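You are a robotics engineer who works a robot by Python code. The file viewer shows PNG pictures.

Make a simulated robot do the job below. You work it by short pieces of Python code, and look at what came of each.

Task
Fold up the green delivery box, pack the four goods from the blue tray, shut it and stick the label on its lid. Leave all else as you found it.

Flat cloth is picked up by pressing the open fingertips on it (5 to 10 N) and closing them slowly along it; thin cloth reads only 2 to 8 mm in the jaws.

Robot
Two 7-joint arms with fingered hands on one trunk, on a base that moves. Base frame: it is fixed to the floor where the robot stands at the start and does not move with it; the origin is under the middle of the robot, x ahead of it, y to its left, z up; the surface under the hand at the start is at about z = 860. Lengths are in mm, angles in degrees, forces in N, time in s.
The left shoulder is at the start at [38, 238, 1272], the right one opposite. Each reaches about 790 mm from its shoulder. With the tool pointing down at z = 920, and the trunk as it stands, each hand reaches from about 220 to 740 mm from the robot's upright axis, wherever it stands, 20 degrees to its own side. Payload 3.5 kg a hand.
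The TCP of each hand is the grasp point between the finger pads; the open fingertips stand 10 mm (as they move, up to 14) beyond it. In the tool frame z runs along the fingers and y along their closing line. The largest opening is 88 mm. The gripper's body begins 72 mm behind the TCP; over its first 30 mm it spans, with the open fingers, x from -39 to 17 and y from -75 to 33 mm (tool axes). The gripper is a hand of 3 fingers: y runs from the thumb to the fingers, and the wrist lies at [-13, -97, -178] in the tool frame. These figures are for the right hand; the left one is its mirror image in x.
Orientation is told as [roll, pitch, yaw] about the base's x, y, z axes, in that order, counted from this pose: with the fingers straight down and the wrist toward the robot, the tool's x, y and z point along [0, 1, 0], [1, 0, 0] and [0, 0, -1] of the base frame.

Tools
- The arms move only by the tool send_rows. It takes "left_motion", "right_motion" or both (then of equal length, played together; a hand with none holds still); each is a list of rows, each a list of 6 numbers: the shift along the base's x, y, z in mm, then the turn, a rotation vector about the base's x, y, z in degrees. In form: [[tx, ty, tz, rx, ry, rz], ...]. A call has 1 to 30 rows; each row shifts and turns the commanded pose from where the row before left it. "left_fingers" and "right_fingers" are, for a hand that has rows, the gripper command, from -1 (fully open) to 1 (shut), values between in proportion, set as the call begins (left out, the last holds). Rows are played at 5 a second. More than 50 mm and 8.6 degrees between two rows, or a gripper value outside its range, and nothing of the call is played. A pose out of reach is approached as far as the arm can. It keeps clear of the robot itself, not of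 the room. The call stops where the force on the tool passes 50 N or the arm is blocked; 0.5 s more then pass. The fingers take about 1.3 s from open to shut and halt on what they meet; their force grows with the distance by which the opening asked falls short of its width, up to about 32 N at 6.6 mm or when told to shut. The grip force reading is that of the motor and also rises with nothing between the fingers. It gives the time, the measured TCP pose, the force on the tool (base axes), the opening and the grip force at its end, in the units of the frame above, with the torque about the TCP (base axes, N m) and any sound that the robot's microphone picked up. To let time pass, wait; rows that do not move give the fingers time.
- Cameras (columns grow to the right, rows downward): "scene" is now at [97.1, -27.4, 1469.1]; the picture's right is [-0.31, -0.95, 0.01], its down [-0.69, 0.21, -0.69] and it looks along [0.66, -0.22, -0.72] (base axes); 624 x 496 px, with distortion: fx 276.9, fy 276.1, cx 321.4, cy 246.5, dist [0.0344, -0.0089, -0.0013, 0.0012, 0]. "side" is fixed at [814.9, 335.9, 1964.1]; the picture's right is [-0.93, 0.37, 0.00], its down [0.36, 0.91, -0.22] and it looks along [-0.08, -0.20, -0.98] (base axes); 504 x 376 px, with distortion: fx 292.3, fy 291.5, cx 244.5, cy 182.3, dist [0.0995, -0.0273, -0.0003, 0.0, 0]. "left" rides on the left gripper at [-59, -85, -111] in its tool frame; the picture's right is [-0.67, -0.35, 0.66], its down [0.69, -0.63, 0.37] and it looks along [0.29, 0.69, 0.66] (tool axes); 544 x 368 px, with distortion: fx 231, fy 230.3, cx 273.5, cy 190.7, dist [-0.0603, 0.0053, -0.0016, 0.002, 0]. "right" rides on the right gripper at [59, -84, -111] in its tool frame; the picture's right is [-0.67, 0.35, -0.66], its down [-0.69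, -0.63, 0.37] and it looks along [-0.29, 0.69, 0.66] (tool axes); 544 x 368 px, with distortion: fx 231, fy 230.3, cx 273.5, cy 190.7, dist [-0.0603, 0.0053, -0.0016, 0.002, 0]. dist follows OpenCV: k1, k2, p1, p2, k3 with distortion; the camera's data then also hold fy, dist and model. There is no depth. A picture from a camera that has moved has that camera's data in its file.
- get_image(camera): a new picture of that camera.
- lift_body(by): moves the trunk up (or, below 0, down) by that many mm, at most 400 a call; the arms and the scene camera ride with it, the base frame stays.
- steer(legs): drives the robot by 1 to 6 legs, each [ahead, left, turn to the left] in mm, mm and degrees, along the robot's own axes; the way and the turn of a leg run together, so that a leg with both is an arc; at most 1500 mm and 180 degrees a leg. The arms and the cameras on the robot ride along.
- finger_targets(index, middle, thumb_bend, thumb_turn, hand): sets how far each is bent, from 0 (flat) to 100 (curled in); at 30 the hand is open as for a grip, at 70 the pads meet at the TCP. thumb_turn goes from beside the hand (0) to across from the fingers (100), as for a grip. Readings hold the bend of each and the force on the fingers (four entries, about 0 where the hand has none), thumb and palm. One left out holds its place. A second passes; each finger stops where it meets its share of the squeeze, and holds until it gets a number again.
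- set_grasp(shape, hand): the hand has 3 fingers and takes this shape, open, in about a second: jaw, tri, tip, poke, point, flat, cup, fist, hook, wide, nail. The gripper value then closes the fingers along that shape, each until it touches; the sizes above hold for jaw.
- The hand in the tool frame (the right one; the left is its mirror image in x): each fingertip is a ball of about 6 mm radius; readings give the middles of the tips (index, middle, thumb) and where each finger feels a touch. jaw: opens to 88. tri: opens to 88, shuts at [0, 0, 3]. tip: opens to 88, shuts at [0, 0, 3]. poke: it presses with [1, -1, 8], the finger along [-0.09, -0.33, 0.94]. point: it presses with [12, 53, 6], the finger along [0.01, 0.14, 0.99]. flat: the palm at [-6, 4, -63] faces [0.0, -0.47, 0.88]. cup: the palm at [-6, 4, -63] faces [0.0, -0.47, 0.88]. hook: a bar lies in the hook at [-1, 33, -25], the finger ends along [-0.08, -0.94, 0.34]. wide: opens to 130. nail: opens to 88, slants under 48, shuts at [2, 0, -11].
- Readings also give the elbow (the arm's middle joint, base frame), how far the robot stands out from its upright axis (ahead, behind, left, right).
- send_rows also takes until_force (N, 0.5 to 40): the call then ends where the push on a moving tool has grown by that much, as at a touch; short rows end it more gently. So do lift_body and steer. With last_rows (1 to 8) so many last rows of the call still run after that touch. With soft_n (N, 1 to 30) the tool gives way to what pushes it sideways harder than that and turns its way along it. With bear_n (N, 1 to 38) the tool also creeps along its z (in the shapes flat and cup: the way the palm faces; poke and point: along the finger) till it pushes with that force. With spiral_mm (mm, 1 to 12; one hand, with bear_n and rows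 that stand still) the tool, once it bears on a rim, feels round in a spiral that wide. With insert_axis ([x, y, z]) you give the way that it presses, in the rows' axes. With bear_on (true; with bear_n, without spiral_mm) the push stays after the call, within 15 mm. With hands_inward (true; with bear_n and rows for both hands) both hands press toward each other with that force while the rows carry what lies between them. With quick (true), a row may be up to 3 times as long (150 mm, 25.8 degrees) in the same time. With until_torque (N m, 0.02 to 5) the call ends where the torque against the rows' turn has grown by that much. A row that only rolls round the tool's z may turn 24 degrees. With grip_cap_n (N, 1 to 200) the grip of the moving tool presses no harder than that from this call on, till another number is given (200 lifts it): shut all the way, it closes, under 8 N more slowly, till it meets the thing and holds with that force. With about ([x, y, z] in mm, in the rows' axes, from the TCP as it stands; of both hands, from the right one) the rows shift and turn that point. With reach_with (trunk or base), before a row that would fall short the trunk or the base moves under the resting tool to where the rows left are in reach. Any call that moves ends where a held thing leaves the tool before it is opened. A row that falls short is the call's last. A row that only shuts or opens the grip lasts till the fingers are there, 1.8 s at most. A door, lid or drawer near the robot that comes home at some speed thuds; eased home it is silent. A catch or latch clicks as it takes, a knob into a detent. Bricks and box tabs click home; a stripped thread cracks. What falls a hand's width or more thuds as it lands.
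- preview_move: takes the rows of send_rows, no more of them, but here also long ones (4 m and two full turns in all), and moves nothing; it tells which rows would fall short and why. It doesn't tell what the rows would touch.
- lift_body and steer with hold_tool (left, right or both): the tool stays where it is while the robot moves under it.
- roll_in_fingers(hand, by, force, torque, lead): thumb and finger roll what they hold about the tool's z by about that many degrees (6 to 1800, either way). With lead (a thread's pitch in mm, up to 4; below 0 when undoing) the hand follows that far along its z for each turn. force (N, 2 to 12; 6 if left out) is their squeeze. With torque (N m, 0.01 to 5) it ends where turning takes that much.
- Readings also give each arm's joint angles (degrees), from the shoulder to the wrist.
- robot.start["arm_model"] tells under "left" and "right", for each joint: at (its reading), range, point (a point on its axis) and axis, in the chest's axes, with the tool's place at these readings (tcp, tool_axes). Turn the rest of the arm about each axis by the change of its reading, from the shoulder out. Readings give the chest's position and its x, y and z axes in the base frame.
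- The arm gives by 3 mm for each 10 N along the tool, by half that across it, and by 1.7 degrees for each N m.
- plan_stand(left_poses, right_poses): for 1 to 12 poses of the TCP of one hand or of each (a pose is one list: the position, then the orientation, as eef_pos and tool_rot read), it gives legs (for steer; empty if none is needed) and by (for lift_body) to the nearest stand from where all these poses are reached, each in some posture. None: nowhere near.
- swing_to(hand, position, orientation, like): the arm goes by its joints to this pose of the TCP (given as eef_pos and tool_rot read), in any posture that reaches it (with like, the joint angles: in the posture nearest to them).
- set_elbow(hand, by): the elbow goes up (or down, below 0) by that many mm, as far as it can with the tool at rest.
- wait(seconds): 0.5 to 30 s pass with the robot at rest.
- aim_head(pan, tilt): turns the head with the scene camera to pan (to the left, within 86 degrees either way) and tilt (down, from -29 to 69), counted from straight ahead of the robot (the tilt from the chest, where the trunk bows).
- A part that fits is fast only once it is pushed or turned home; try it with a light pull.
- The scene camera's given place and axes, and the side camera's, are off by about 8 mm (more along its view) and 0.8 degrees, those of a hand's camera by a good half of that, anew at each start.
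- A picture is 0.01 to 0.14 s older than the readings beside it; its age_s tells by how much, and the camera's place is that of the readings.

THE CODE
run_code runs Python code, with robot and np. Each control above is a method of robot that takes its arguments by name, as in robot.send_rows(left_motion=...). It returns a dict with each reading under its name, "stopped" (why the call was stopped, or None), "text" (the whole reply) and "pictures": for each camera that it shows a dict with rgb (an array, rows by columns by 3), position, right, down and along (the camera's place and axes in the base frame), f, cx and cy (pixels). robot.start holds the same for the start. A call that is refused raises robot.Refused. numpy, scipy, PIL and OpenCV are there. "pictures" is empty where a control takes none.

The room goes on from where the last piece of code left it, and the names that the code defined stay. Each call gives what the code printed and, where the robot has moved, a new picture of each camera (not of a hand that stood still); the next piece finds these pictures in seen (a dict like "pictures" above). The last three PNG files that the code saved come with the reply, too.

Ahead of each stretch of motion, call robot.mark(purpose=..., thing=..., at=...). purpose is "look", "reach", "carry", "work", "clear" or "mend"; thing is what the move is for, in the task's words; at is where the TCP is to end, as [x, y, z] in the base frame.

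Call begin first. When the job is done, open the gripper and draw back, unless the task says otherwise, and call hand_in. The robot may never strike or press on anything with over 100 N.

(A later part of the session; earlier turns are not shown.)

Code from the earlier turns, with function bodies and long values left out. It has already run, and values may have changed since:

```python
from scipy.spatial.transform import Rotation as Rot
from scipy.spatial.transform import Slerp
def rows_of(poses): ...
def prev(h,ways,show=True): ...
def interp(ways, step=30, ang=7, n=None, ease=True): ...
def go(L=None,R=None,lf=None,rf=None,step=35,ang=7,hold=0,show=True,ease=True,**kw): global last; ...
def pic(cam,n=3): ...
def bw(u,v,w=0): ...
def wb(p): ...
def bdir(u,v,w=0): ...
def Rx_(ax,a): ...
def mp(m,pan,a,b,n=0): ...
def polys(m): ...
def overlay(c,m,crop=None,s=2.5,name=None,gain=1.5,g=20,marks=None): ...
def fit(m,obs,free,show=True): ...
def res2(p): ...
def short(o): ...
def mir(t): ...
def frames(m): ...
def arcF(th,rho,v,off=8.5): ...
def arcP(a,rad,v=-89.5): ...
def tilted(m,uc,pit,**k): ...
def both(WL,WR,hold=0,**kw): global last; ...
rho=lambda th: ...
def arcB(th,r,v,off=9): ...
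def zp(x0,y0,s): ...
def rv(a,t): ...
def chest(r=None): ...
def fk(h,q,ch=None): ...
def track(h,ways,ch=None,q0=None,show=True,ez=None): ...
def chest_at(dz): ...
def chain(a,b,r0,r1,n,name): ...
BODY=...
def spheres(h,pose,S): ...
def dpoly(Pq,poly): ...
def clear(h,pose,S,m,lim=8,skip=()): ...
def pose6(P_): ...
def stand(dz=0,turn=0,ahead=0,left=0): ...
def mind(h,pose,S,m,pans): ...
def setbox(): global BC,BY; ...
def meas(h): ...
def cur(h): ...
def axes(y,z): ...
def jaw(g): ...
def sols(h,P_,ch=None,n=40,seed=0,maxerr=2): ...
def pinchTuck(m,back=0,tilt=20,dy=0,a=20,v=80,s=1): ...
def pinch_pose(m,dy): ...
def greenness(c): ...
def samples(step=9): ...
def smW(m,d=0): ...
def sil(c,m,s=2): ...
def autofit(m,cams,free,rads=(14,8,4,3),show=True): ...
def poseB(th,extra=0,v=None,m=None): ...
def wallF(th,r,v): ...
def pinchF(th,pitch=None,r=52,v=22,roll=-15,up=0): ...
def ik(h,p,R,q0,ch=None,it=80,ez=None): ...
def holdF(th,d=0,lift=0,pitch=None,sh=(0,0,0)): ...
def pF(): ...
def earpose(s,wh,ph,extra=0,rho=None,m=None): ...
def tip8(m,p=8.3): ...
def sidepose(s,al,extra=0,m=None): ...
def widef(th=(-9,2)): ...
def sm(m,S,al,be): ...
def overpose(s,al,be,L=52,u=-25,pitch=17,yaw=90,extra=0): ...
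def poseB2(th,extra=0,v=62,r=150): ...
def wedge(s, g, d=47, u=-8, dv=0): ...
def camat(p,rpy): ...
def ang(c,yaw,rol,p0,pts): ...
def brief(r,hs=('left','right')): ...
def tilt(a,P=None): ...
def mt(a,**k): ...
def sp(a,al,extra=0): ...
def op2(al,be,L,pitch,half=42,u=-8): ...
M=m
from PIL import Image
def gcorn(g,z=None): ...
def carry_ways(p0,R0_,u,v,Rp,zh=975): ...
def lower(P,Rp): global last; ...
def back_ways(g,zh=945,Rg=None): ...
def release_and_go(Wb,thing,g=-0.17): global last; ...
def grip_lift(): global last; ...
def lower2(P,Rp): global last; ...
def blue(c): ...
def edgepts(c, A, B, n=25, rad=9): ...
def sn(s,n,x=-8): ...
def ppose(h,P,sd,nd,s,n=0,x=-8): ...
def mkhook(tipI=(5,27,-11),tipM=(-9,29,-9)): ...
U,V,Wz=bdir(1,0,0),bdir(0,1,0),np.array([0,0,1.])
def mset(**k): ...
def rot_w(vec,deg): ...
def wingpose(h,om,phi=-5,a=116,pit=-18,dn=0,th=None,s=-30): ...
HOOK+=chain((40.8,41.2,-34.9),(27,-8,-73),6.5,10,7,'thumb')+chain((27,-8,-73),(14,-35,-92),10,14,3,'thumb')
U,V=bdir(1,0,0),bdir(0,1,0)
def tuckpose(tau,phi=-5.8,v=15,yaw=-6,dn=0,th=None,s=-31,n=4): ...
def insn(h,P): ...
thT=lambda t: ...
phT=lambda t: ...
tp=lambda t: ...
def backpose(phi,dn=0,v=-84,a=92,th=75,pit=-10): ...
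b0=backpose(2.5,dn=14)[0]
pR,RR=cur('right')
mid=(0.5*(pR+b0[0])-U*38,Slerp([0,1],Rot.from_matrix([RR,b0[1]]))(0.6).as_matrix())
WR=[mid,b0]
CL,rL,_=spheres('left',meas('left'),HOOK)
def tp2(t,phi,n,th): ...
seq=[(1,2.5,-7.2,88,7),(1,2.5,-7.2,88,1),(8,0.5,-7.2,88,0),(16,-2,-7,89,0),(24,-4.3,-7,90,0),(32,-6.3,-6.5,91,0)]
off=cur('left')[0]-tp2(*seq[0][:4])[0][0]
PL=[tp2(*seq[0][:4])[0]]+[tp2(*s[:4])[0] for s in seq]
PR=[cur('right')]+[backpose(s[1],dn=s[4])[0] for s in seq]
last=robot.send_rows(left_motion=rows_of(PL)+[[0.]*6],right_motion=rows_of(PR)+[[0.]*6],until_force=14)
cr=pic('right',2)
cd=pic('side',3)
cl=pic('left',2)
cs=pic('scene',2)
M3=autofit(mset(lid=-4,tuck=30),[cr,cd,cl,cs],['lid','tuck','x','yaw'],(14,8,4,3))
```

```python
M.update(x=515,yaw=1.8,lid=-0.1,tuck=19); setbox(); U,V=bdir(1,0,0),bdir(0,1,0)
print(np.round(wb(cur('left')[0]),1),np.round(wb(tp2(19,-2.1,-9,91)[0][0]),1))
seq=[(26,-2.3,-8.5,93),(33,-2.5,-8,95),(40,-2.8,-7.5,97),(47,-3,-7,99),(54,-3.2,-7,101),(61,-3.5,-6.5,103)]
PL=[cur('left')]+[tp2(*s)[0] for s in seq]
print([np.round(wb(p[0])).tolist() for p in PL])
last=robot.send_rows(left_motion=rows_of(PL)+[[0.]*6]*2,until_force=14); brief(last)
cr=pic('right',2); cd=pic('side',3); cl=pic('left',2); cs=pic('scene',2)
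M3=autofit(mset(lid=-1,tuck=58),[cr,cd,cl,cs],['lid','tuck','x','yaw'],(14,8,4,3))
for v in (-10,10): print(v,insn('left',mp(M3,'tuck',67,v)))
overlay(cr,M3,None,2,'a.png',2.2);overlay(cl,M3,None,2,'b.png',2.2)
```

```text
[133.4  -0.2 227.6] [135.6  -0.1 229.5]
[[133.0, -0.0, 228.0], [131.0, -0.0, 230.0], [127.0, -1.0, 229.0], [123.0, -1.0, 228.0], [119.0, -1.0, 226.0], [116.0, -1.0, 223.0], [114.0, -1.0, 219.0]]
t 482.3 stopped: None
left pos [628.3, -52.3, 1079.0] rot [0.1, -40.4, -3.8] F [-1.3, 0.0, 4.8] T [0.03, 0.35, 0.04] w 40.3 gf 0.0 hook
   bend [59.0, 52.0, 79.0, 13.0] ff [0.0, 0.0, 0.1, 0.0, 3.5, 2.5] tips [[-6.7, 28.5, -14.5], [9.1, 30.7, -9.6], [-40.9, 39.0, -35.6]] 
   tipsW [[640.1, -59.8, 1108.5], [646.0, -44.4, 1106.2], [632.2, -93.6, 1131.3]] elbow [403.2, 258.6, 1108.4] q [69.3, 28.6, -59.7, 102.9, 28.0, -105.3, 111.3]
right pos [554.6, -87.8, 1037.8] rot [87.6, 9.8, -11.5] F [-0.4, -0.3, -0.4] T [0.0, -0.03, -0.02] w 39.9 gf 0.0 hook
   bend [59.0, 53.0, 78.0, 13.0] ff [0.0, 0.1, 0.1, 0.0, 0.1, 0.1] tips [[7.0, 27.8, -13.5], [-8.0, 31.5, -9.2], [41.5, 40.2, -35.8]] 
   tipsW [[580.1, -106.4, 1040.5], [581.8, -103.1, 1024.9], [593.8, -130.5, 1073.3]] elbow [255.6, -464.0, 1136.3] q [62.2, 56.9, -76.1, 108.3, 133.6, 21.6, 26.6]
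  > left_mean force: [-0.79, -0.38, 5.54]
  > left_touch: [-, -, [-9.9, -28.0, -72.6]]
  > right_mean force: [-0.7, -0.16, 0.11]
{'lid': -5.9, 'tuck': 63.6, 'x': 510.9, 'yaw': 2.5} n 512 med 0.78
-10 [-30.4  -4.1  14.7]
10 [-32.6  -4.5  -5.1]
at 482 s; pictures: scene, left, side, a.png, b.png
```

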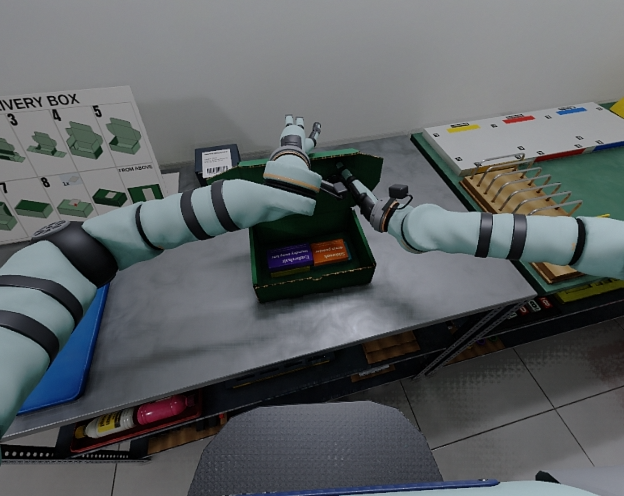

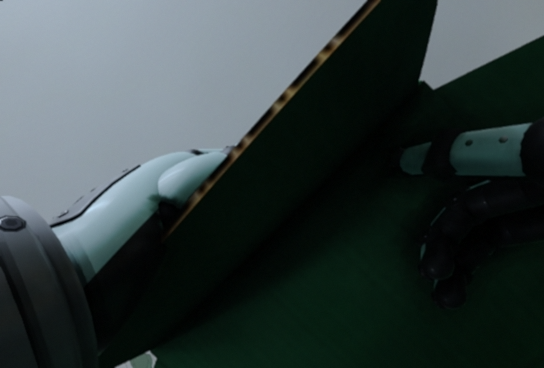

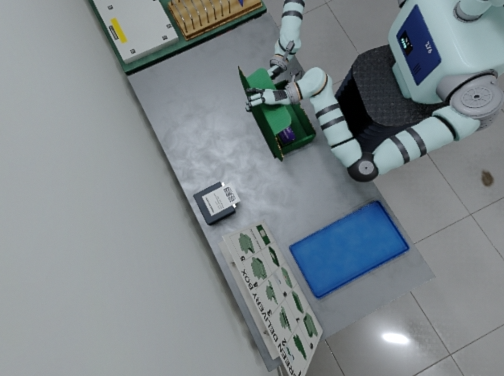

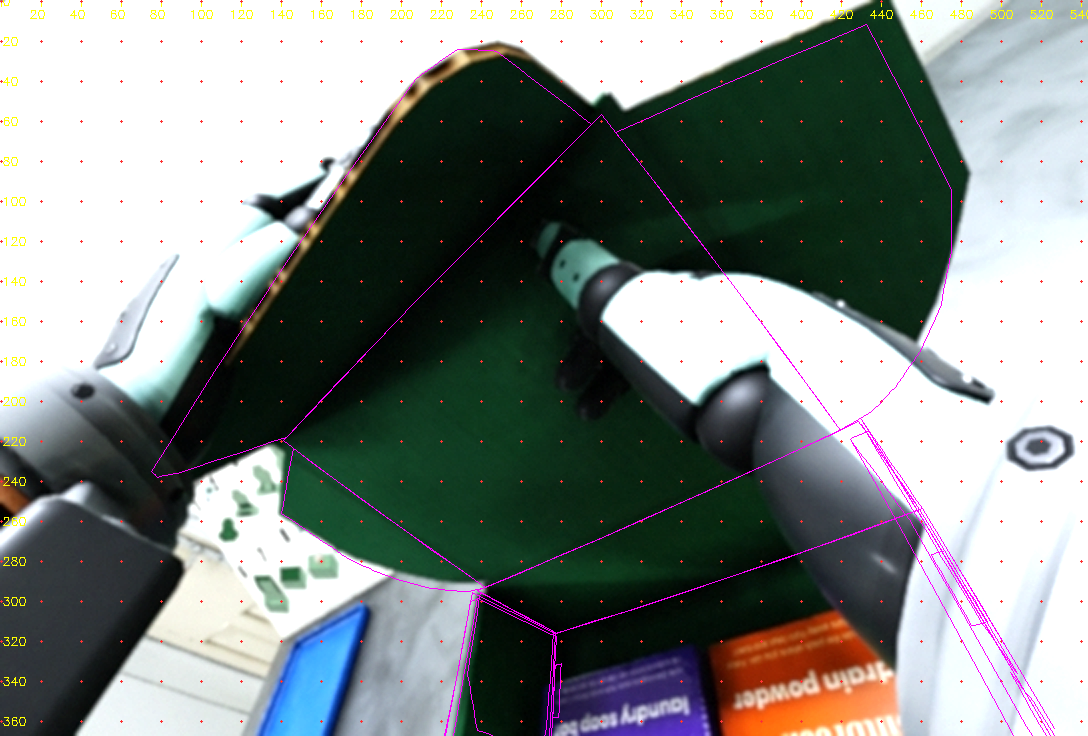

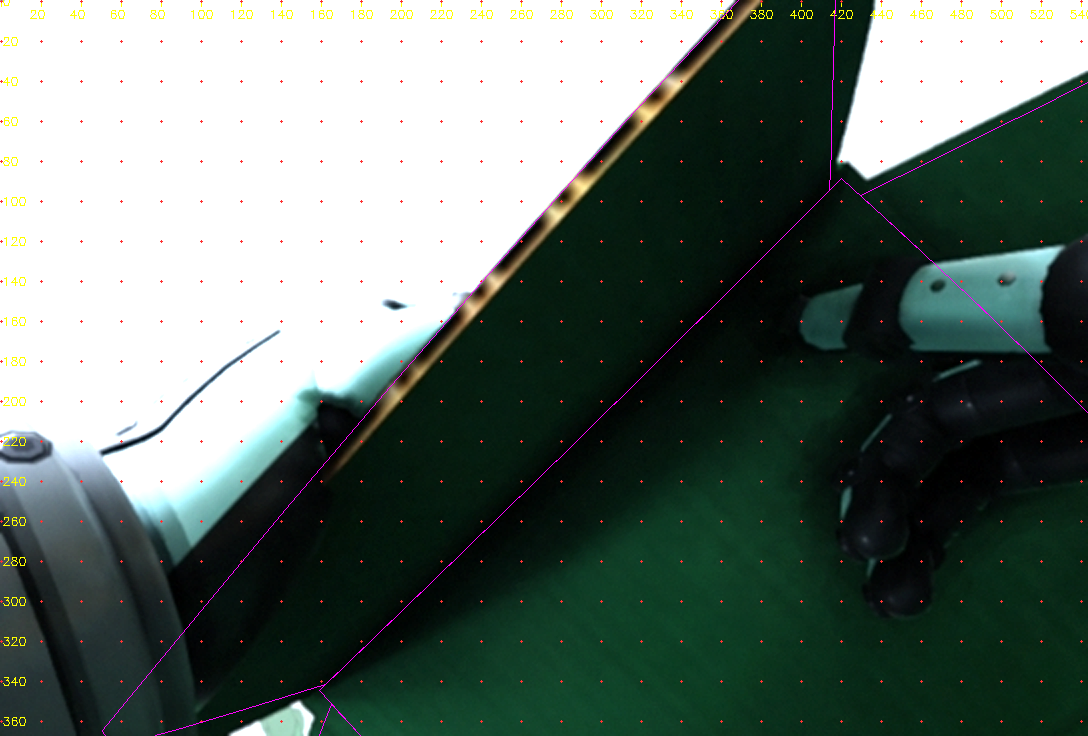

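```python
M.update(x=513,yaw=2.0,lid=-4,tuck=62); setbox(); U,V=bdir(1,0,0),bdir(0,1,0)
def pinch(h,om,psi,phi=-6,pit=-20,a=105,d=45,back=0,tuck=60):
    sg=1 if h=='left' else -1; m=mset(lid=phi+2,wL=om,wR=om,tuck=tuck)
    P=mp(m,'wL' if sg>0 else 'wR',a,sg*d); p=np.radians(pit); ps=np.radians(psi)
    Uh=U*np.cos(p)+Wz*np.sin(p); I=-sg*V
    z=I*np.cos(ps)+Uh*np.sin(ps); y=Uh*np.cos(ps)-I*np.sin(ps); R=np.c_[np.cross(y,z),y,z]
    return (P-z*(3+back),R),m
def hh(pl,pr,SL,SR):
    A_,ra,na=spheres('left',pl,SL); B_,rb,nb=spheres('right',pr,SR); D=np.linalg.norm(A_[:,None]-B_[None],axis=2)-ra[:,None]-rb[None]
    i,j=np.unravel_index(D.argmin(),D.shape); return round(D.min()),na[i],nb[j]
JS=list(BODY)+jaw(7.4); JO=list(BODY)+jaw(30)
SEQ=[(0,20,-6,-6),(15,42,-6,-8),(35,60,-6,-12),(55,72,-6,-16),(75,76,-6,-20),(94,76,-6,-22),(94,76,10,-18),(92,76,26,-14),(90,76,42,-10)]
for s in SEQ:
    pl,m=pinch('left',*s); pr,_=pinch('right',*s)
    print(s,np.round(wb(pl[0])),clear('left',pl,JS,m,12),hh(pl,pr,JS,JS))
TL=[tuckpose(t,phi=-6,th=th,s=-32,n=-6)[0] for t,th in ((72,104),(85,111),(100,120),(115,130))]
o=track('left',TL)
for h in('left','right'):
    pre=pinch(h,0,20,-6,-6,back=60)[0]
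    if h=='left': way=interp([TL[-1],tuckpose(70,th=105,dn=-60)[0],(bw(70,150,290),Slerp([0,1],Rot.from_matrix([TL[0][1],pre[1]]))(0.6).as_matrix()),pre],50,15); q0=o[-1][0]
    else: way=interp([cur(h),(bw(5,-150,175),cur(h)[1]),pre],50,15); q0=None
    o2=track(h,way,q0=q0,show=False); print(h); track(h,[pre]+[pinch(h,*s)[0] for s in SEQ],q0=o2[-1][0])
```

```text
(0, 20, -6, -6) [ 92. 160. 183.] {'index-wL': -2, 'middle-wL': -2, 'thumb-wL': 1} (298, 'thumb', 'thumb')
(15, 42, -6, -8) [ 80. 158. 185.] {'index-wL': -3, 'middle-wL': -3, 'thumb-wL': 1} (290, 'thumb', 'thumb')
(35, 60, -6, -12) [ 65. 150. 186.] {'middle-wL': -3, 'index-wL': -2, 'thumb-wL': 1} (217, 'cam', 'cam')
(55, 72, -6, -16) [ 54. 139. 188.] {'thumb-wL': 1, 'index-wL': -2, 'middle-wL': -3} (119, 'wrist', 'wrist')
(75, 76, -6, -20) [ 47. 124. 189.] {'thumb-wL': 1, 'middle-wL': -2, 'index-wL': -2} (63, 'wrist', 'wrist')
(94, 76, -6, -22) [ 46. 110. 189.] {'thumb-wL': 0, 'middle-wL': -2, 'index-wL': -2} (33, 'wrist', 'wrist')
(94, 76, 10, -18) [ 17. 110. 175.] {'index-wL': -2, 'thumb-wL': 0, 'middle-wL': -2} (33, 'wrist', 'wrist')
(92, 76, 26, -14) [ -7. 111. 154.] {'index-wL': -2, 'thumb-wL': 0, 'middle-wL': -2} (36, 'wrist', 'wrist')
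(90, 76, 42, -10) [-24. 113. 127.] {'index-wL': -2, 'thumb-wL': 0, 'middle-wL': -2} (39, 'wrist', 'wrist')
[ 621  -51 1069] q [  68   29  -62  104   24 -105  113] err 0 0.0 elb [ 398  258 1102] wr [ 431  -25 1137]
[ 622  -52 1064] q [  67   29  -66  103   14 -103  117] err 0 0.0 elb [ 395  260 1095] wr [ 425  -25 1108]
[ 626  -52 1059] q [  66   28  -71  100    2 -102  123] err 0 0.0 elb [ 392  259 1088] wr [ 425  -26 1071]
[ 632  -52 1057] q [  65   27  -76   95  -10 -102  130] err 0 0.0 elb [ 389  254 1081] wr [ 433  -26 1034]
left
[ 577  164 1045] q [ 10  51 -13 117  34 -21 121] err 0 0.0 elb [ 183  450 1009] wr [ 420  293 1048]
[ 600  108 1043] q [ 17  40 -17 113  30 -28 122] err 0 0.0 elb [217 401 978] wr [ 443  237 1046]
[ 587  106 1044] q [ 12  13 -11 123   4 -56 130] err 0 0.0 elb [176 283 913] wr [ 394  166 1058]
[ 573   98 1046] q [ 12  -5 -15 124 -21 -72 135] err 0 0.0 elb [158 188 908] wr [ 372   96 1076]
[ 562   86 1047] q [ 13 -16 -19 120 -37 -82 141] err 0 0.0 elb [154 132 921] wr [ 369   42 1090]
[ 556   71 1048] q [ 15 -21 -19 117 -41 -88 142] err 0 0.0 elb [156 103 933] wr [ 369   14 1103]
[ 555   56 1048] q [ 18 -21 -21 115 -39 -93 144] err 0 0.0 elb [166 100 936] wr [ 370   -1 1110]
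[ 526   55 1035] q [ 10 -18 -28 118 -44 -91 150] err 0 0.0 elb [134 121 922] wr [ 338   -2 1083]
[ 502   56 1014] q [  4 -13 -34 119 -50 -88 158] err 0 0.0 elb [106 146 912] wr [ 311   -2 1049]
[485  57 987] q [ -1  -9 -38 116 -56 -85 169] err 0 0.0 elb [ 85 171 906] wr [ 291   -1 1008]
right
[ 592 -268 1045] q [ 31  54 -27  92 127 -20  35] err 0 0.0 elb [ 167 -481 1049] wr [ 445 -407 1048]
[ 611 -211 1043] q [ 40  54 -42  93 119  -7  41] err 0 0.0 elb [ 204 -472 1067] wr [ 463 -350 1046]
[ 598 -210 1044] q [ 65  65 -81 111 140  51  10] err 0 0.0 elb [ 239 -487 1167] wr [ 410 -283 1058]
[ 583 -203 1046] q [ 71  59 -85 119 145  88 -12] err 0 0.0 elb [ 271 -462 1170] wr [ 383 -215 1076]
[ 572 -191 1047] q [ 77  51 -87 120 143 115 -26] err 0 0.0 elb [ 304 -426 1177] wr [ 376 -161 1090]
[ 565 -177 1048] q [ 81  46 -88 119 145 125 -32] err 0 0.0 elb [ 322 -403 1187] wr [ 374 -133 1103]
[ 563 -163 1048] q [ 82  44 -88 119 147 127 -33] err 0 0.0 elb [ 329 -390 1190] wr [ 375 -118 1110]
[ 534 -164 1035] q [ 83  43 -96 123 137 136 -31] err 0 0.0 elb [ 332 -386 1190] wr [ 342 -119 1083]
[ 510 -166 1014] q [  84   40 -105  125  125  146  -29] err 0 0.0 elb [ 337 -374 1185] wr [ 315 -122 1049]
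[ 493 -168  987] q [  85   35 -115  123  113  158  -28] err 0 0.0 elb [ 346 -352 1176] wr [ 296 -124 1008]
at 482 s; pictures: none, as the robot has not moved
```

```python
preR=pinch('right',0,20,-6,-6,back=62)[0]
cR=cur('right'); print(np.round(wb(cR[0])),np.round(wb(preR[0])))
Rm=Slerp([0,1],Rot.from_matrix([cR[1],preR[1]]))
WR=[(bw(14,-75,175),Rm(0.15).as_matrix()),(bw(8,-165,178),Rm(0.6).as_matrix()),(bw(42,-222,183),Rm(0.95).as_matrix())]
PR=interp([cR]+WR,30,8,10)
ts=np.linspace(62,116,11); PL=[cur('left')]+[tuckpose(t,phi=-6,th=np.interp(t,[62,85,100,116],[100.5,111,120,131]),s=-32,n=-6)[0] for t in ts[1:]]
for pl,pr,t in zip(PL,PR,ts): print(round(t),np.round(wb(pl[0])),np.round(wb(pr[0])),clear('right',pr,HOOK,mset(tuck=t),14),clear('left',pl,HOOK,mset(tuck=t),5,skip=('tuck',)),hh(pl,pr,HOOK,HOOK))
o=robot.preview_move(left_motion=rows_of(PL),right_motion=rows_of(PR)); print(short(o))
```

```text
[ 40. -35. 178.] [  71. -218.  186.]
62 [116.  -2. 218.] [ 40. -35. 178.] {'middle-lid': 1, 'index-lid': 5, 'thumb-lid': 11} {} (41, 'cam', 'cam')
67 [110.  -0. 213.] [ 30. -50. 177.] {'middle-lid': 11} {} (58, 'cam', 'cam')
73 [109.  -1. 211.] [ 20. -66. 176.] {} {} (68, 'cam', 'thumb')
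78 [108.  -1. 208.] [ 13. -84. 175.] {} {} (82, 'cam', 'thumb')
84 [109.  -1. 205.] [  12. -106.  176.] {} {} (94, 'cam', 'index')
89 [110.  -1. 203.] [  10. -129.  177.] {} {} (106, 'cam', 'index')
94 [111.  -1. 202.] [   9. -152.  178.] {} {} (120, 'cam', 'middle')
100 [113.  -2. 200.] [  12. -172.  179.] {} {} (136, 'cam', 'middle')
105 [115.  -2. 199.] [  23. -190.  180.] {} {} (154, 'cam', 'middle')
111 [117.  -2. 198.] [  33. -206.  182.] {} {} (171, 'cam', 'middle')
116 [120.  -2. 198.] [  42. -222.  183.] {} {} (187, 'cam', 'middle')
every row is in reach
at 482 s; pictures: scene, side
```

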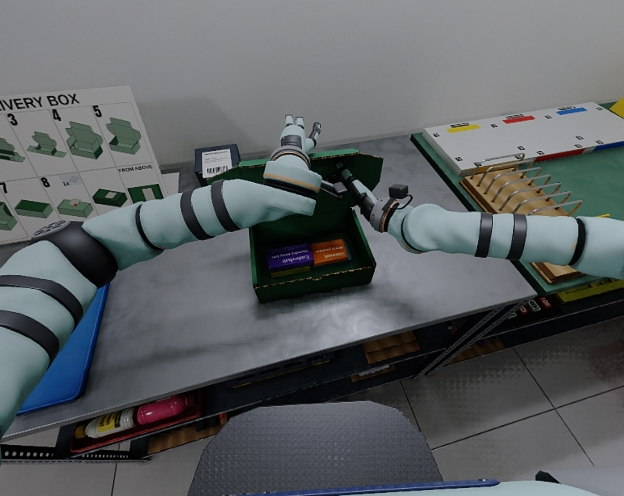

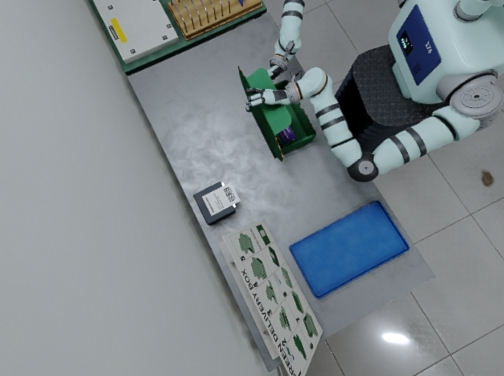

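```python
WR[-1]=preR; PR=interp([cR]+WR,30,8,10)
print([clear('right',p,HOOK,M,14) for p in PR[5:]])
last=robot.send_rows(left_motion=rows_of(PL)+[[0.]*6]*2,right_motion=rows_of(PR)+[[0.]*6]*2); brief(last)
cr=pic('right',2); cd=pic('side',3); cl=pic('left',2); cs=pic('scene',2)
M3=autofit(mset(tuck=112),[cr,cd,cl,cs],['lid','tuck','x','y','yaw'],(14,8,4,3))
overlay(cr,M3,None,2,'a.png',2.2);overlay(cl,M3,None,2,'b.png',2.2)
```

```text
[{}, {}, {}, {}, {}, {}]
t 485.7 stopped: None
left pos [633.0, -53.0, 1058.1] rot [0.5, -68.5, -4.5] F [-1.6, -1.1, 5.3] T [-0.07, 0.26, 0.06] w 40.3 gf 0.0 hook
   bend [59.0, 52.0, 74.0, 13.0] ff [0.0, 0.0, 0.1, 0.0, 4.6, 0.0] tips [[-6.7, 28.5, -14.5], [9.1, 30.7, -9.6], [-41.9, 40.0, -35.0]] 
   tipsW [[629.5, -59.6, 1089.9], [635.9, -44.2, 1090.2], [612.2, -93.7, 1108.0]] elbow [392.7, 257.0, 1082.7] q [65.4, 27.6, -76.0, 95.6, -9.8, -102.7, 130.6]
right pos [591.2, -268.7, 1044.9] rot [88.1, 5.6, -18.3] F [0.2, 0.5, 0.6] T [0.0, -0.03, -0.02] w 39.9 gf 0.0 hook
   bend [59.0, 53.0, 78.0, 13.0] ff [0.1, 0.0, 0.1, 0.0, 0.0, 0.1] tips [[7.0, 27.8, -13.5], [-8.0, 31.5, -9.2], [41.5, 40.2, -35.8]] 
   tipsW [[614.0, -290.2, 1049.6], [617.3, -287.3, 1034.2], [622.3, -315.2, 1083.4]] elbow [161.8, -478.3, 1042.1] q [29.5, 52.8, -24.6, 93.2, 122.7, -21.2, 39.0]
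  > left_mean force: [-0.66, -0.4, 5.22]
  > left_touch: [-, -, [-20.0, -9.4, -57.7]]
  > right_mean force: [0.16, 0.03, -0.06]
{'lid': -3.0, 'tuck': 122.2, 'x': 514.0, 'y': -56.2, 'yaw': 2.7} n 593 med 0.94
at 486 s; pictures: scene, right, left, side, a.png, b.png
```

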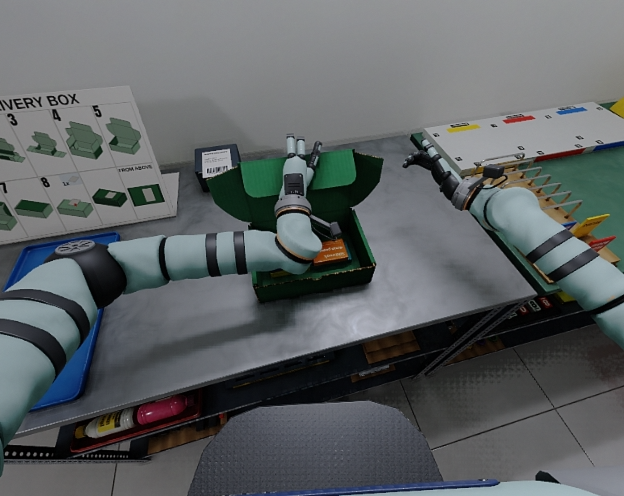

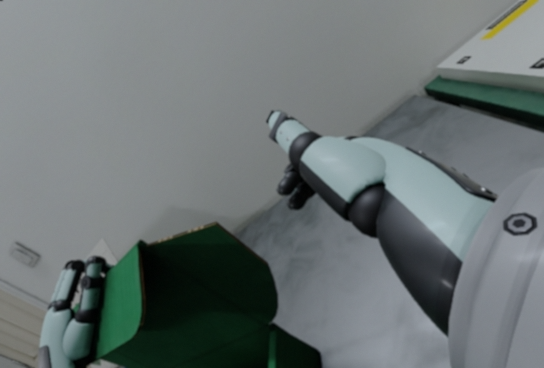

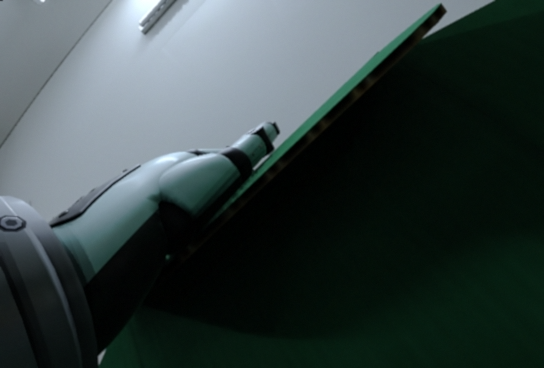

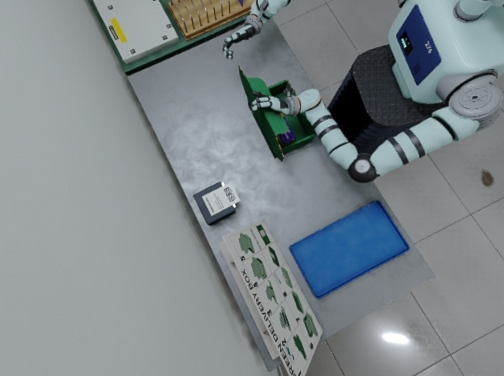

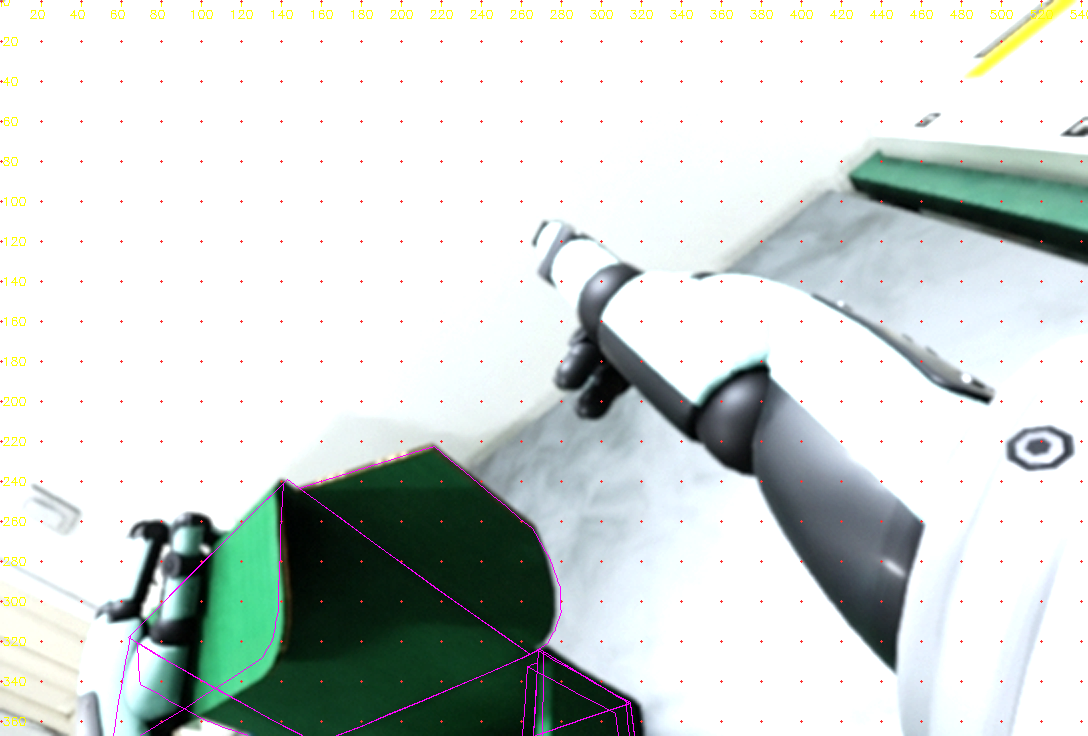

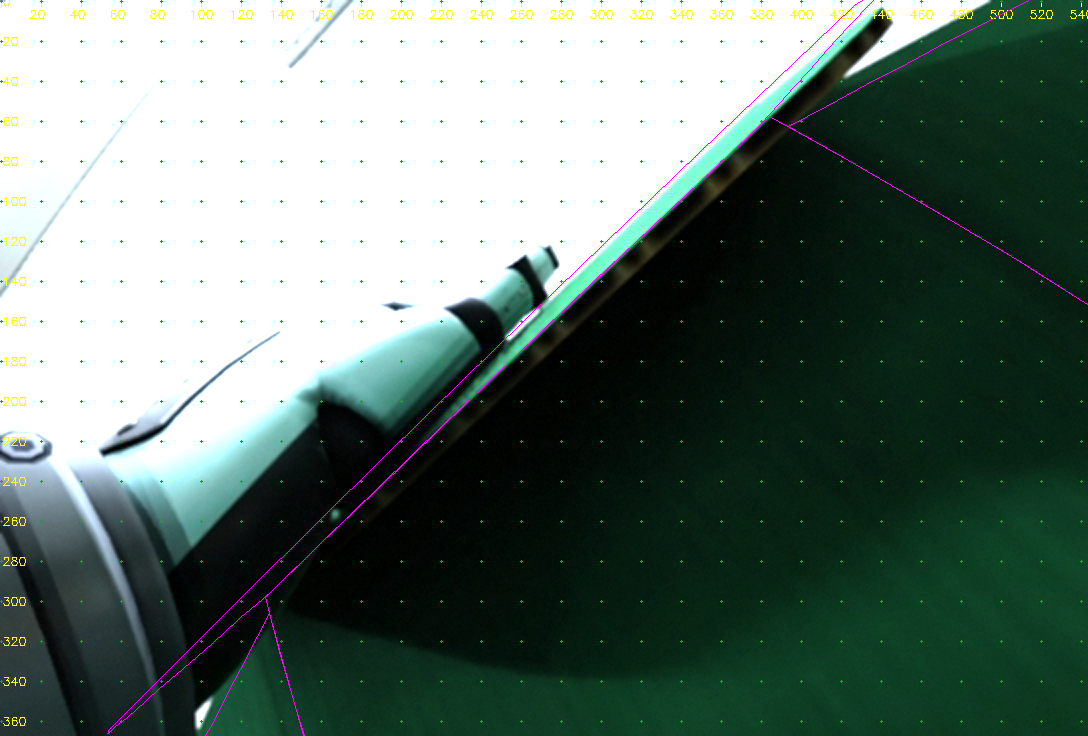

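```python
M.update(x=513.5,y=-55.7,yaw=2.3,lid=-3.5,tuck=62); setbox(); U,V=bdir(1,0,0),bdir(0,1,0)
preL=pinch('left',0,20,-6,-6,back=62)[0]
l1=tuckpose(85,th=116,s=-32,n=0,v=22)[0]; l2=tuckpose(58,th=108,s=-32,n=4,dn=-22,v=45)[0]
Rm=Slerp([0,1],Rot.from_matrix([l2[1],preL[1]]))
WL=[l1,l2,(bw(88,110,262),Rm(0.4).as_matrix()),(bw(76,190,235),Rm(0.82).as_matrix()),preL]
for p in interp([cur('left')]+WL,25,9): print(np.round(wb(p[0])),clear('left',p,HOOK,mset(tuck=55),14))
ARL=[pinch('left',*s)[0] for s in SEQ]; ARR=[pinch('right',*s)[0] for s in SEQ]
print(prev('left',WL+ARL,False)['text']); print(prev('right',ARR,False)['text'])
```

```text
[120.  -2. 198.] {'middle-lid': 8, 'index-lid': 10, 'thumb-lid': 7, 'index-tuck': -8, 'palm-tuck': 10, 'middle-tuck': -6, 'thumb-tuck': -5}
[115.   2. 206.] {'index-lid': 13, 'palm-tuck': 0, 'thumb-tuck': -6, 'index-tuck': -8, 'middle-tuck': -7}
[110.   5. 215.] {'middle-tuck': -8, 'thumb-tuck': -6, 'index-tuck': -9, 'palm-tuck': -11}
[109.  14. 231.] {'index-tuck': 4, 'thumb-tuck': -8, 'middle-tuck': 7, 'palm-tuck': -14}
[109.  24. 249.] {'thumb-tuck': 5, 'palm-tuck': 6}
[107.  38. 260.] {}
[103.  55. 260.] {}
[ 98.  72. 261.] {}
[ 93.  90. 261.] {}
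[ 88. 109. 262.] {}
[ 86. 126. 257.] {}
[ 83. 143. 251.] {}
[ 81. 159. 245.] {}
[ 78. 175. 240.] {}
[ 76. 190. 235.] {}
[ 74. 200. 218.] {}
[ 73. 209. 202.] {}
[ 71. 218. 186.] {}
every row is in reach
left fingertips at the last pose, as now bent (base frame): [[478.0, 87.0, 993.0], [481.0, 89.0, 976.0], [467.0, 103.0, 1031.0]]
every row is in reach
right fingertips at the last pose, as now bent (base frame): [[490.0, -200.0, 994.0], [493.0, -202.0, 979.0], [479.0, -218.0, 1031.0]]
at 486 s; pictures: scene, side
```

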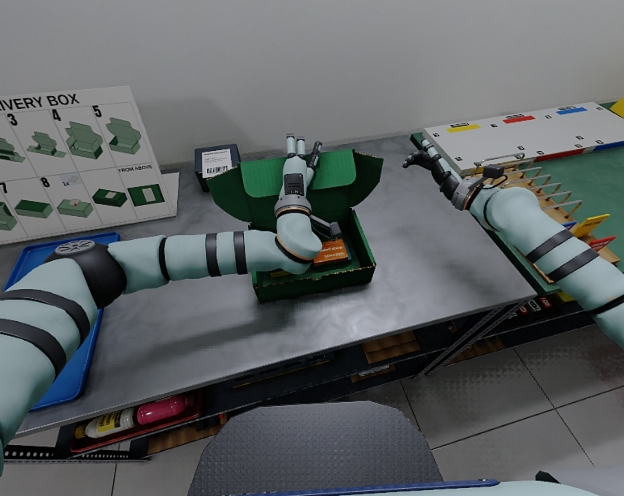

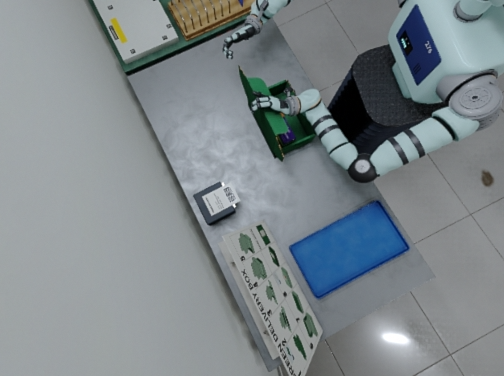

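```python
WL[0]=tuckpose(88,th=116,s=-32,n=0,v=16)[0]; WL[1]=tuckpose(58,th=108,s=-32,n=4,dn=-22,v=20)[0]
robot.mark(purpose='reach',thing='side wings of the box lid',at=preL[0].tolist())
go(L=WL,step=36,ang=8)
if not last['stopped']:
    last=robot.set_grasp(shape='jaw',hand='left'); last=robot.set_grasp(shape='jaw',hand='right'); brief(last)
cr=pic('right',2); cd=pic('side',3); cl=pic('left',2); cs=pic('scene',2)
M3=autofit(mset(tuck=68),[cr,cd,cl,cs],['lid','tuck','x','y','yaw','wL','wR'],(14,8,4,3))
overlay(cr,M3,None,2,'a.png',2.2);overlay(cl,M3,None,2,'b.png',2.2)
```

```text
t 490.5 stopped: None
left pos [577.5, 164.9, 1042.1] rot [-87.8, 5.8, 22.6] F [0.0, -0.7, 0.7] T [0.04, -0.02, 0.02] w 40.3 gf 0.0 hook
   bend [59.0, 52.0, 78.0, 13.0] ff [0.0, 0.1, 0.0, 0.1, 0.1, 0.0] tips [[-6.7, 28.5, -14.5], [9.1, 30.7, -9.6], [-41.9, 40.0, -35.0]] 
   tipsW [[598.9, 189.2, 1046.4], [601.1, 185.5, 1030.3], [605.4, 212.7, 1081.0]] elbow [188.0, 465.6, 1026.6] q [10.8, 56.0, -16.8, 117.8, 18.0, -19.6, 140.4]
t 492.6 stopped: None
left pos [577.0, 165.0, 1044.7] rot [-87.8, 5.8, 22.6] F [-0.8, 0.1, 0.1] T [0.0, 0.01, 0.02] w 81.5 gf 0.1 jaw
   bend [31.0, 30.0, 35.0, 97.0] ff [0.1, 0.0, 0.0, 0.0, 0.0, 0.0] tips [[-4.2, 48.2, 2.3], [9.2, 50.6, 3.0], [1.0, -50.8, 1.2]] 
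   tipsW [[622.6, 181.3, 1043.9], [623.6, 181.5, 1030.3], [530.7, 144.5, 1048.8]] elbow [188.0, 465.6, 1026.6] q [10.8, 56.0, -16.8, 117.9, 18.1, -19.6, 140.4]
right pos [591.7, -267.2, 1043.7] rot [88.1, 5.6, -18.3] F [-0.3, -0.6, 0.2] T [0.02, 0.01, 0.01] w 81.2 gf 0.1 jaw
   bend [31.0, 31.0, 34.0, 92.0] ff [0.0, 0.0, 0.0, 0.0, 0.0, 0.0] tips [[4.9, 48.2, 2.1], [-9.7, 49.5, 2.9], [4.8, -45.7, 3.4]] 
   tipsW [[638.4, -280.3, 1043.8], [638.4, -279.9, 1029.1], [550.1, -249.7, 1052.8]] elbow [161.8, -478.3, 1042.1] q [29.5, 52.7, -24.6, 93.0, 122.8, -21.3, 38.9]
{'lid': -2.4, 'tuck': 71.0, 'x': 514.1, 'y': -57.2, 'yaw': 3.1, 'wL': -3.3, 'wR': 0.8} n 722 med 0.66
at 496 s; pictures: scene, right, left, side, a.png, b.png
```

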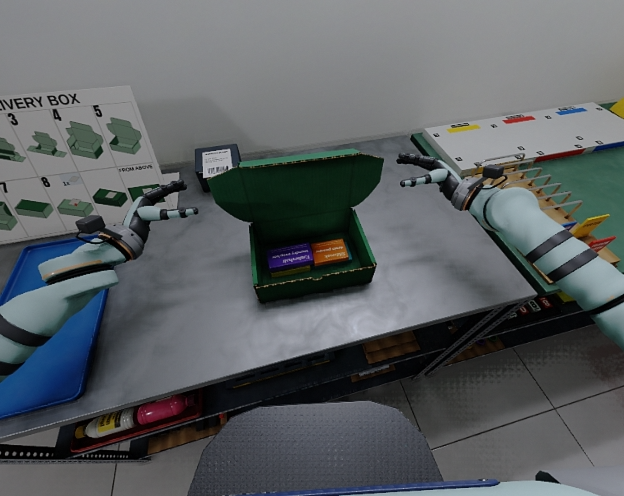

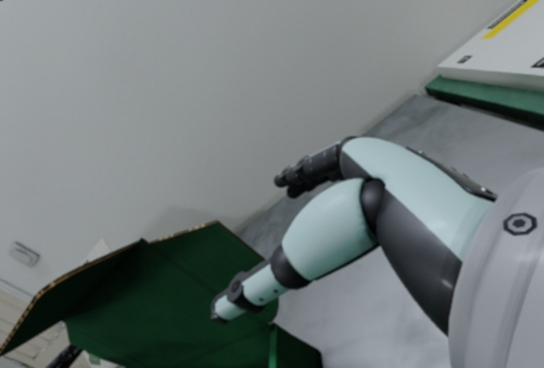

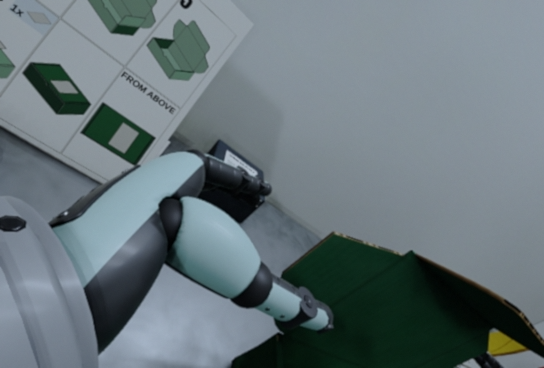

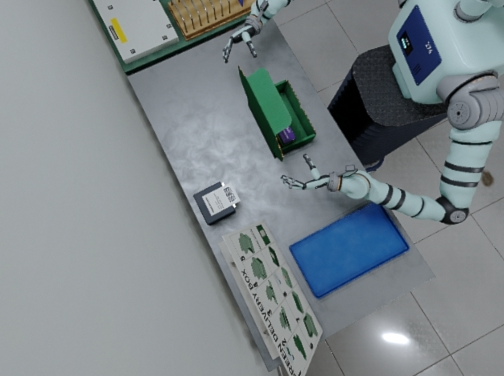

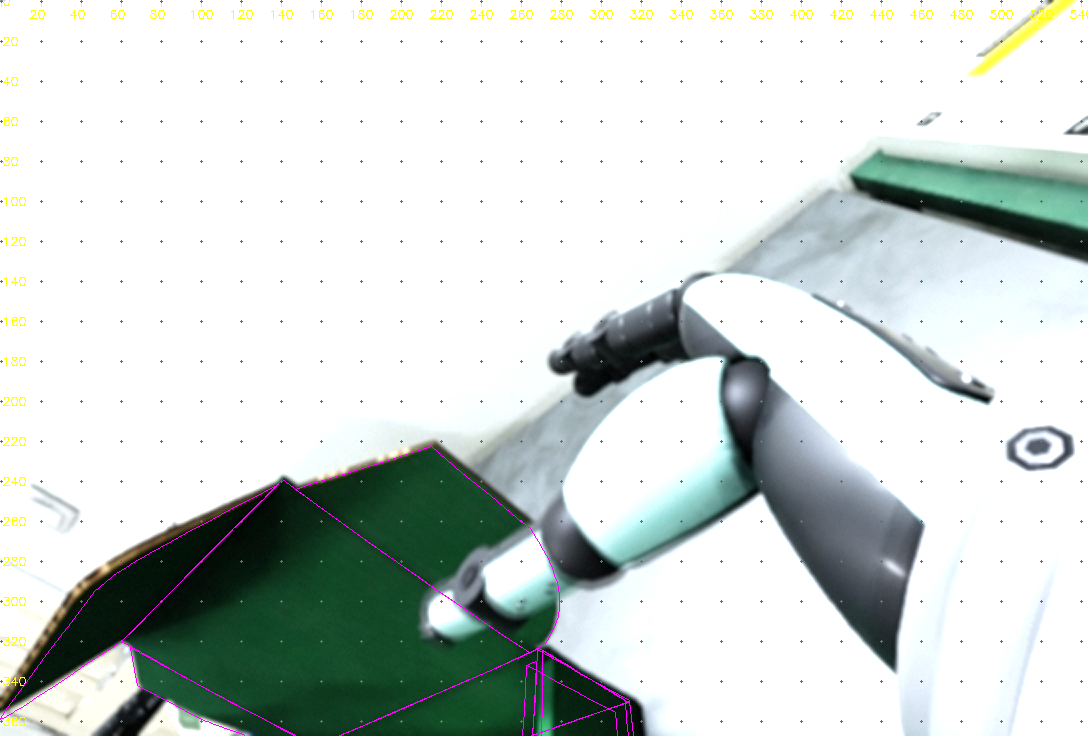

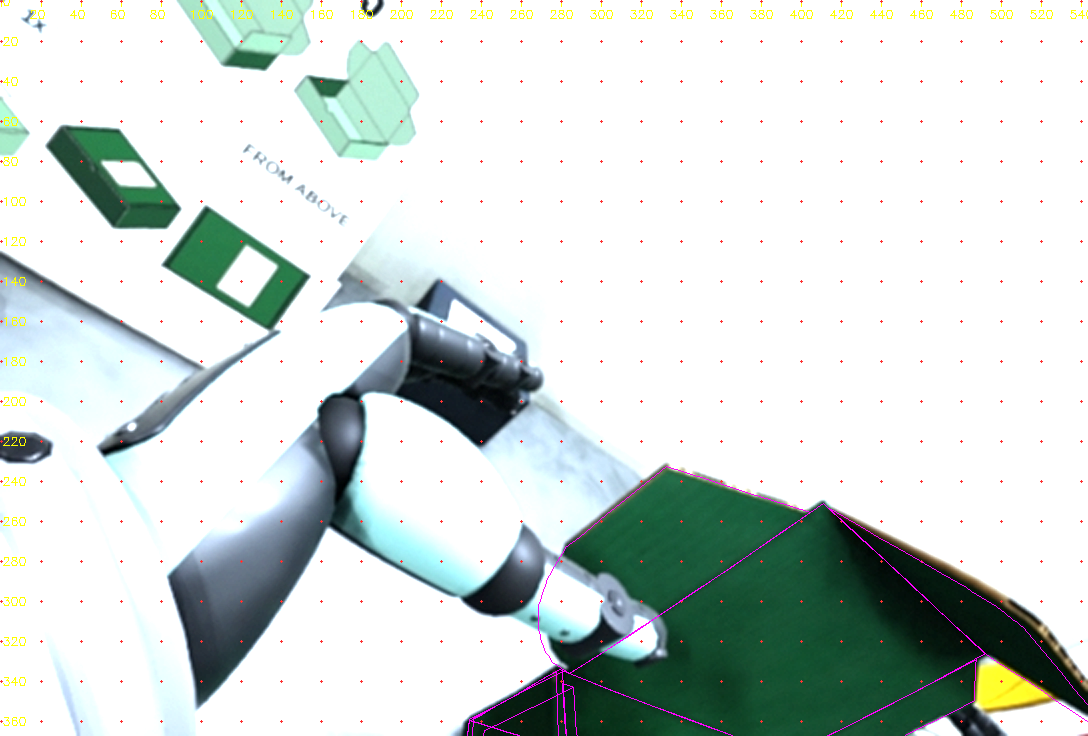

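```python
M.update(x=514,y=-57,yaw=3.0,lid=-2.4,tuck=70,wL=-2,wR=0.5); setbox(); U,V=bdir(1,0,0),bdir(0,1,0)
PH0=-4.4
pl=pinch('left',-2,20,PH0,-6,d=44)[0]; pr=pinch('right',0.5,20,PH0,-6,d=44)[0]
go(L=[pl],R=[pr],lf=0.15,rf=0.15,step=18,hold=1)
last=robot.send_rows(left_motion=[[0.]*6],right_motion=[[0.]*6],left_fingers=1,right_fingers=1,grip_cap_n=22); brief(last)
print(np.round(wb(meas('left')[0])-wb(pl[0]),1),np.round(wb(meas('right')[0])-wb(pr[0]),1))
```

```text
t 500.6 stopped: None
left pos [595.0, 106.8, 1042.6] rot [-88.0, 5.5, 23.1] F [-0.7, 0.8, -0.9] T [0.01, 0.02, 0.01] w 36.8 gf 0.1 jaw
   bend [53.0, 53.0, 53.0, 100.0] ff [0.0, 0.1, 0.1, 0.0, 0.1, 0.0] tips [[-5.2, 24.1, 3.7], [9.4, 25.0, 2.3], [-0.3, -25.8, 2.9]] 
   tipsW [[619.0, 112.8, 1045.3], [617.8, 114.4, 1030.8], [572.5, 94.1, 1045.3]] elbow [222.5, 421.2, 990.3] q [18.4, 45.5, -21.8, 115.6, 15.2, -28.5, 140.2]
right pos [610.9, -212.1, 1043.2] rot [87.7, 5.7, -17.0] F [0.1, -0.5, 0.5] T [-0.01, -0.03, -0.01] w 37.9 gf 0.2 jaw
   bend [54.0, 53.0, 52.0, 100.0] ff [0.1, 0.0, 0.0, 0.1, 0.0, 0.1] tips [[4.9, 23.7, 3.3], [-9.2, 24.6, 3.1], [-0.1, -25.2, 1.8]] 
   tipsW [[634.9, -215.8, 1045.6], [634.2, -216.4, 1031.5], [587.4, -203.0, 1045.5]] elbow [200.9, -468.7, 1061.1] q [38.7, 52.3, -37.7, 92.9, 113.4, -11.0, 46.2]
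t 503.0 stopped: None
left pos [593.7, 106.2, 1042.9] rot [-88.2, 5.6, 22.9] F [-1.3, -2.9, 1.8] T [-0.04, -0.03, -0.08] w 0.0 gf 22.1 jaw
   bend [70.0, 71.0, 69.0, 100.0] ff [15.1, 4.0, 0.0, 0.0, 20.5, 0.0] tips [[-5.3, 1.9, 3.2], [8.8, 3.4, 2.3], [0.2, -7.1, 2.7]] 
   tipsW [[597.2, 104.0, 1047.9], [596.8, 105.3, 1033.7], [588.2, 101.0, 1043.3]] elbow [223.2, 420.3, 995.4] q [18.5, 45.6, -21.9, 115.6, 15.4, -28.4, 140.2]
right pos [610.9, -211.6, 1043.4] rot [87.7, 5.7, -17.0] F [-0.7, 3.2, 0.5] T [0.0, -0.01, 0.04] w 0.9 gf 21.5 jaw
   bend [71.0, 71.0, 69.0, 100.0] ff [13.1, 6.0, 0.1, 0.0, 18.7, 0.0] tips [[4.9, 3.6, 3.0], [-10.4, 5.1, 2.8], [-0.5, -6.7, 0.6]] 
   tipsW [[615.7, -209.7, 1047.8], [615.5, -210.5, 1032.4], [604.6, -209.1, 1043.5]] elbow [202.4, -467.3, 1059.3] q [38.8, 52.3, -37.6, 92.8, 113.4, -11.1, 46.2]
  > left_mean force: [-0.17, -0.33, 0.26]
  > left_touch: [[-5.3, -1.4, 3.2], [8.5, 0.2, 0.3], [-0.3, -4.4, 2.6]]
  > right_mean force: [0.27, 0.32, -0.04]
  > right_touch: [[4.7, 1.4, 1.8], [-9.8, 0.9, 1.7], [0.1, -2.3, 1.9]]
[-2.8  0.  -0. ] [-0.3 -0.6  0.3]
at 503 s; pictures: scene, right, left, side
```

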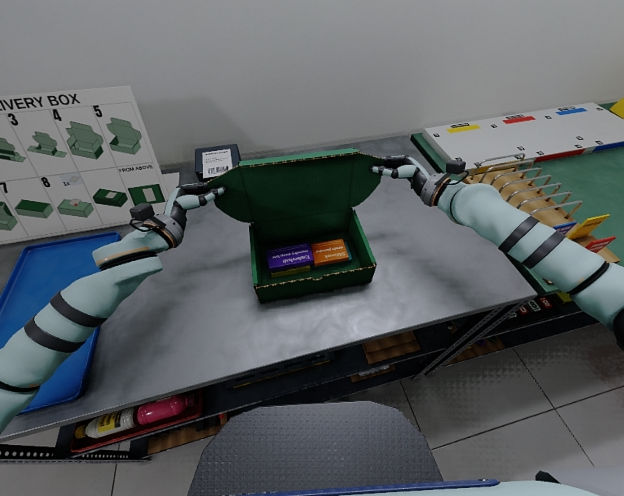

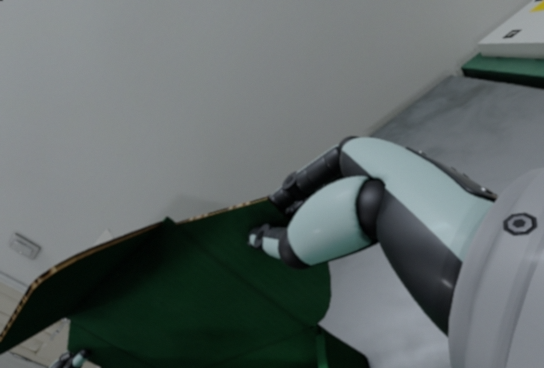

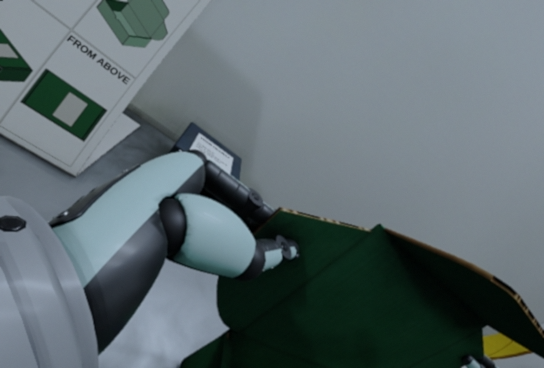

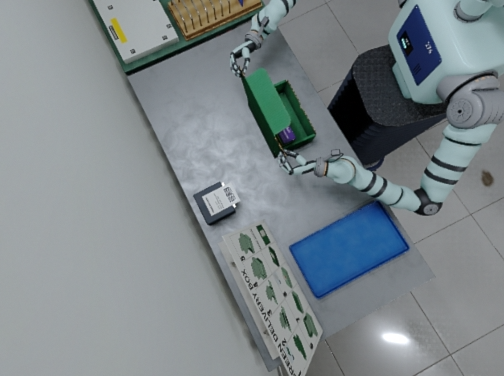

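```python
def look(m,free,rads=(10,6,4,3),ov=True):
    global cr,cd,cl,cs
    cr=pic('right',2); cd=pic('side',3); cl=pic('left',2); cs=pic('scene',2)
    m=autofit(m,[cr,cd,cl,cs],free,rads)
    if ov:
        a=overlay(cr,m,None,1.9,None,2.2); b=overlay(cl,m,None,1.9,None,2.2); Image.fromarray(np.vstack([a,b])).save('a.png')
        overlay(cs,m,(190,120,410,340),4.5,'b.png',1.6)
    return m
PT=np.array([0,-2,2.5])
def onwing(h,m):
    p,R=meas(h); f=frames(m)['wL' if h=='left' else 'wR']; return np.round((p+R@PT-f[:3,3])@f[:3,:3],1)
M3=look(M,['lid','x','y','yaw','wL','wR'],ov=False); print(onwing('left',M3),onwing('right',M3))
```

```text
{'lid': -3.3, 'x': 515.2, 'y': -56.5, 'yaw': 2.6, 'wL': 9.7, 'wR': 5.1} n 667 med 0.67
[104.6  44.5  -0.4] [105.3 -44.5   0.6]
at 503 s; pictures: none, as the robot has not moved
```

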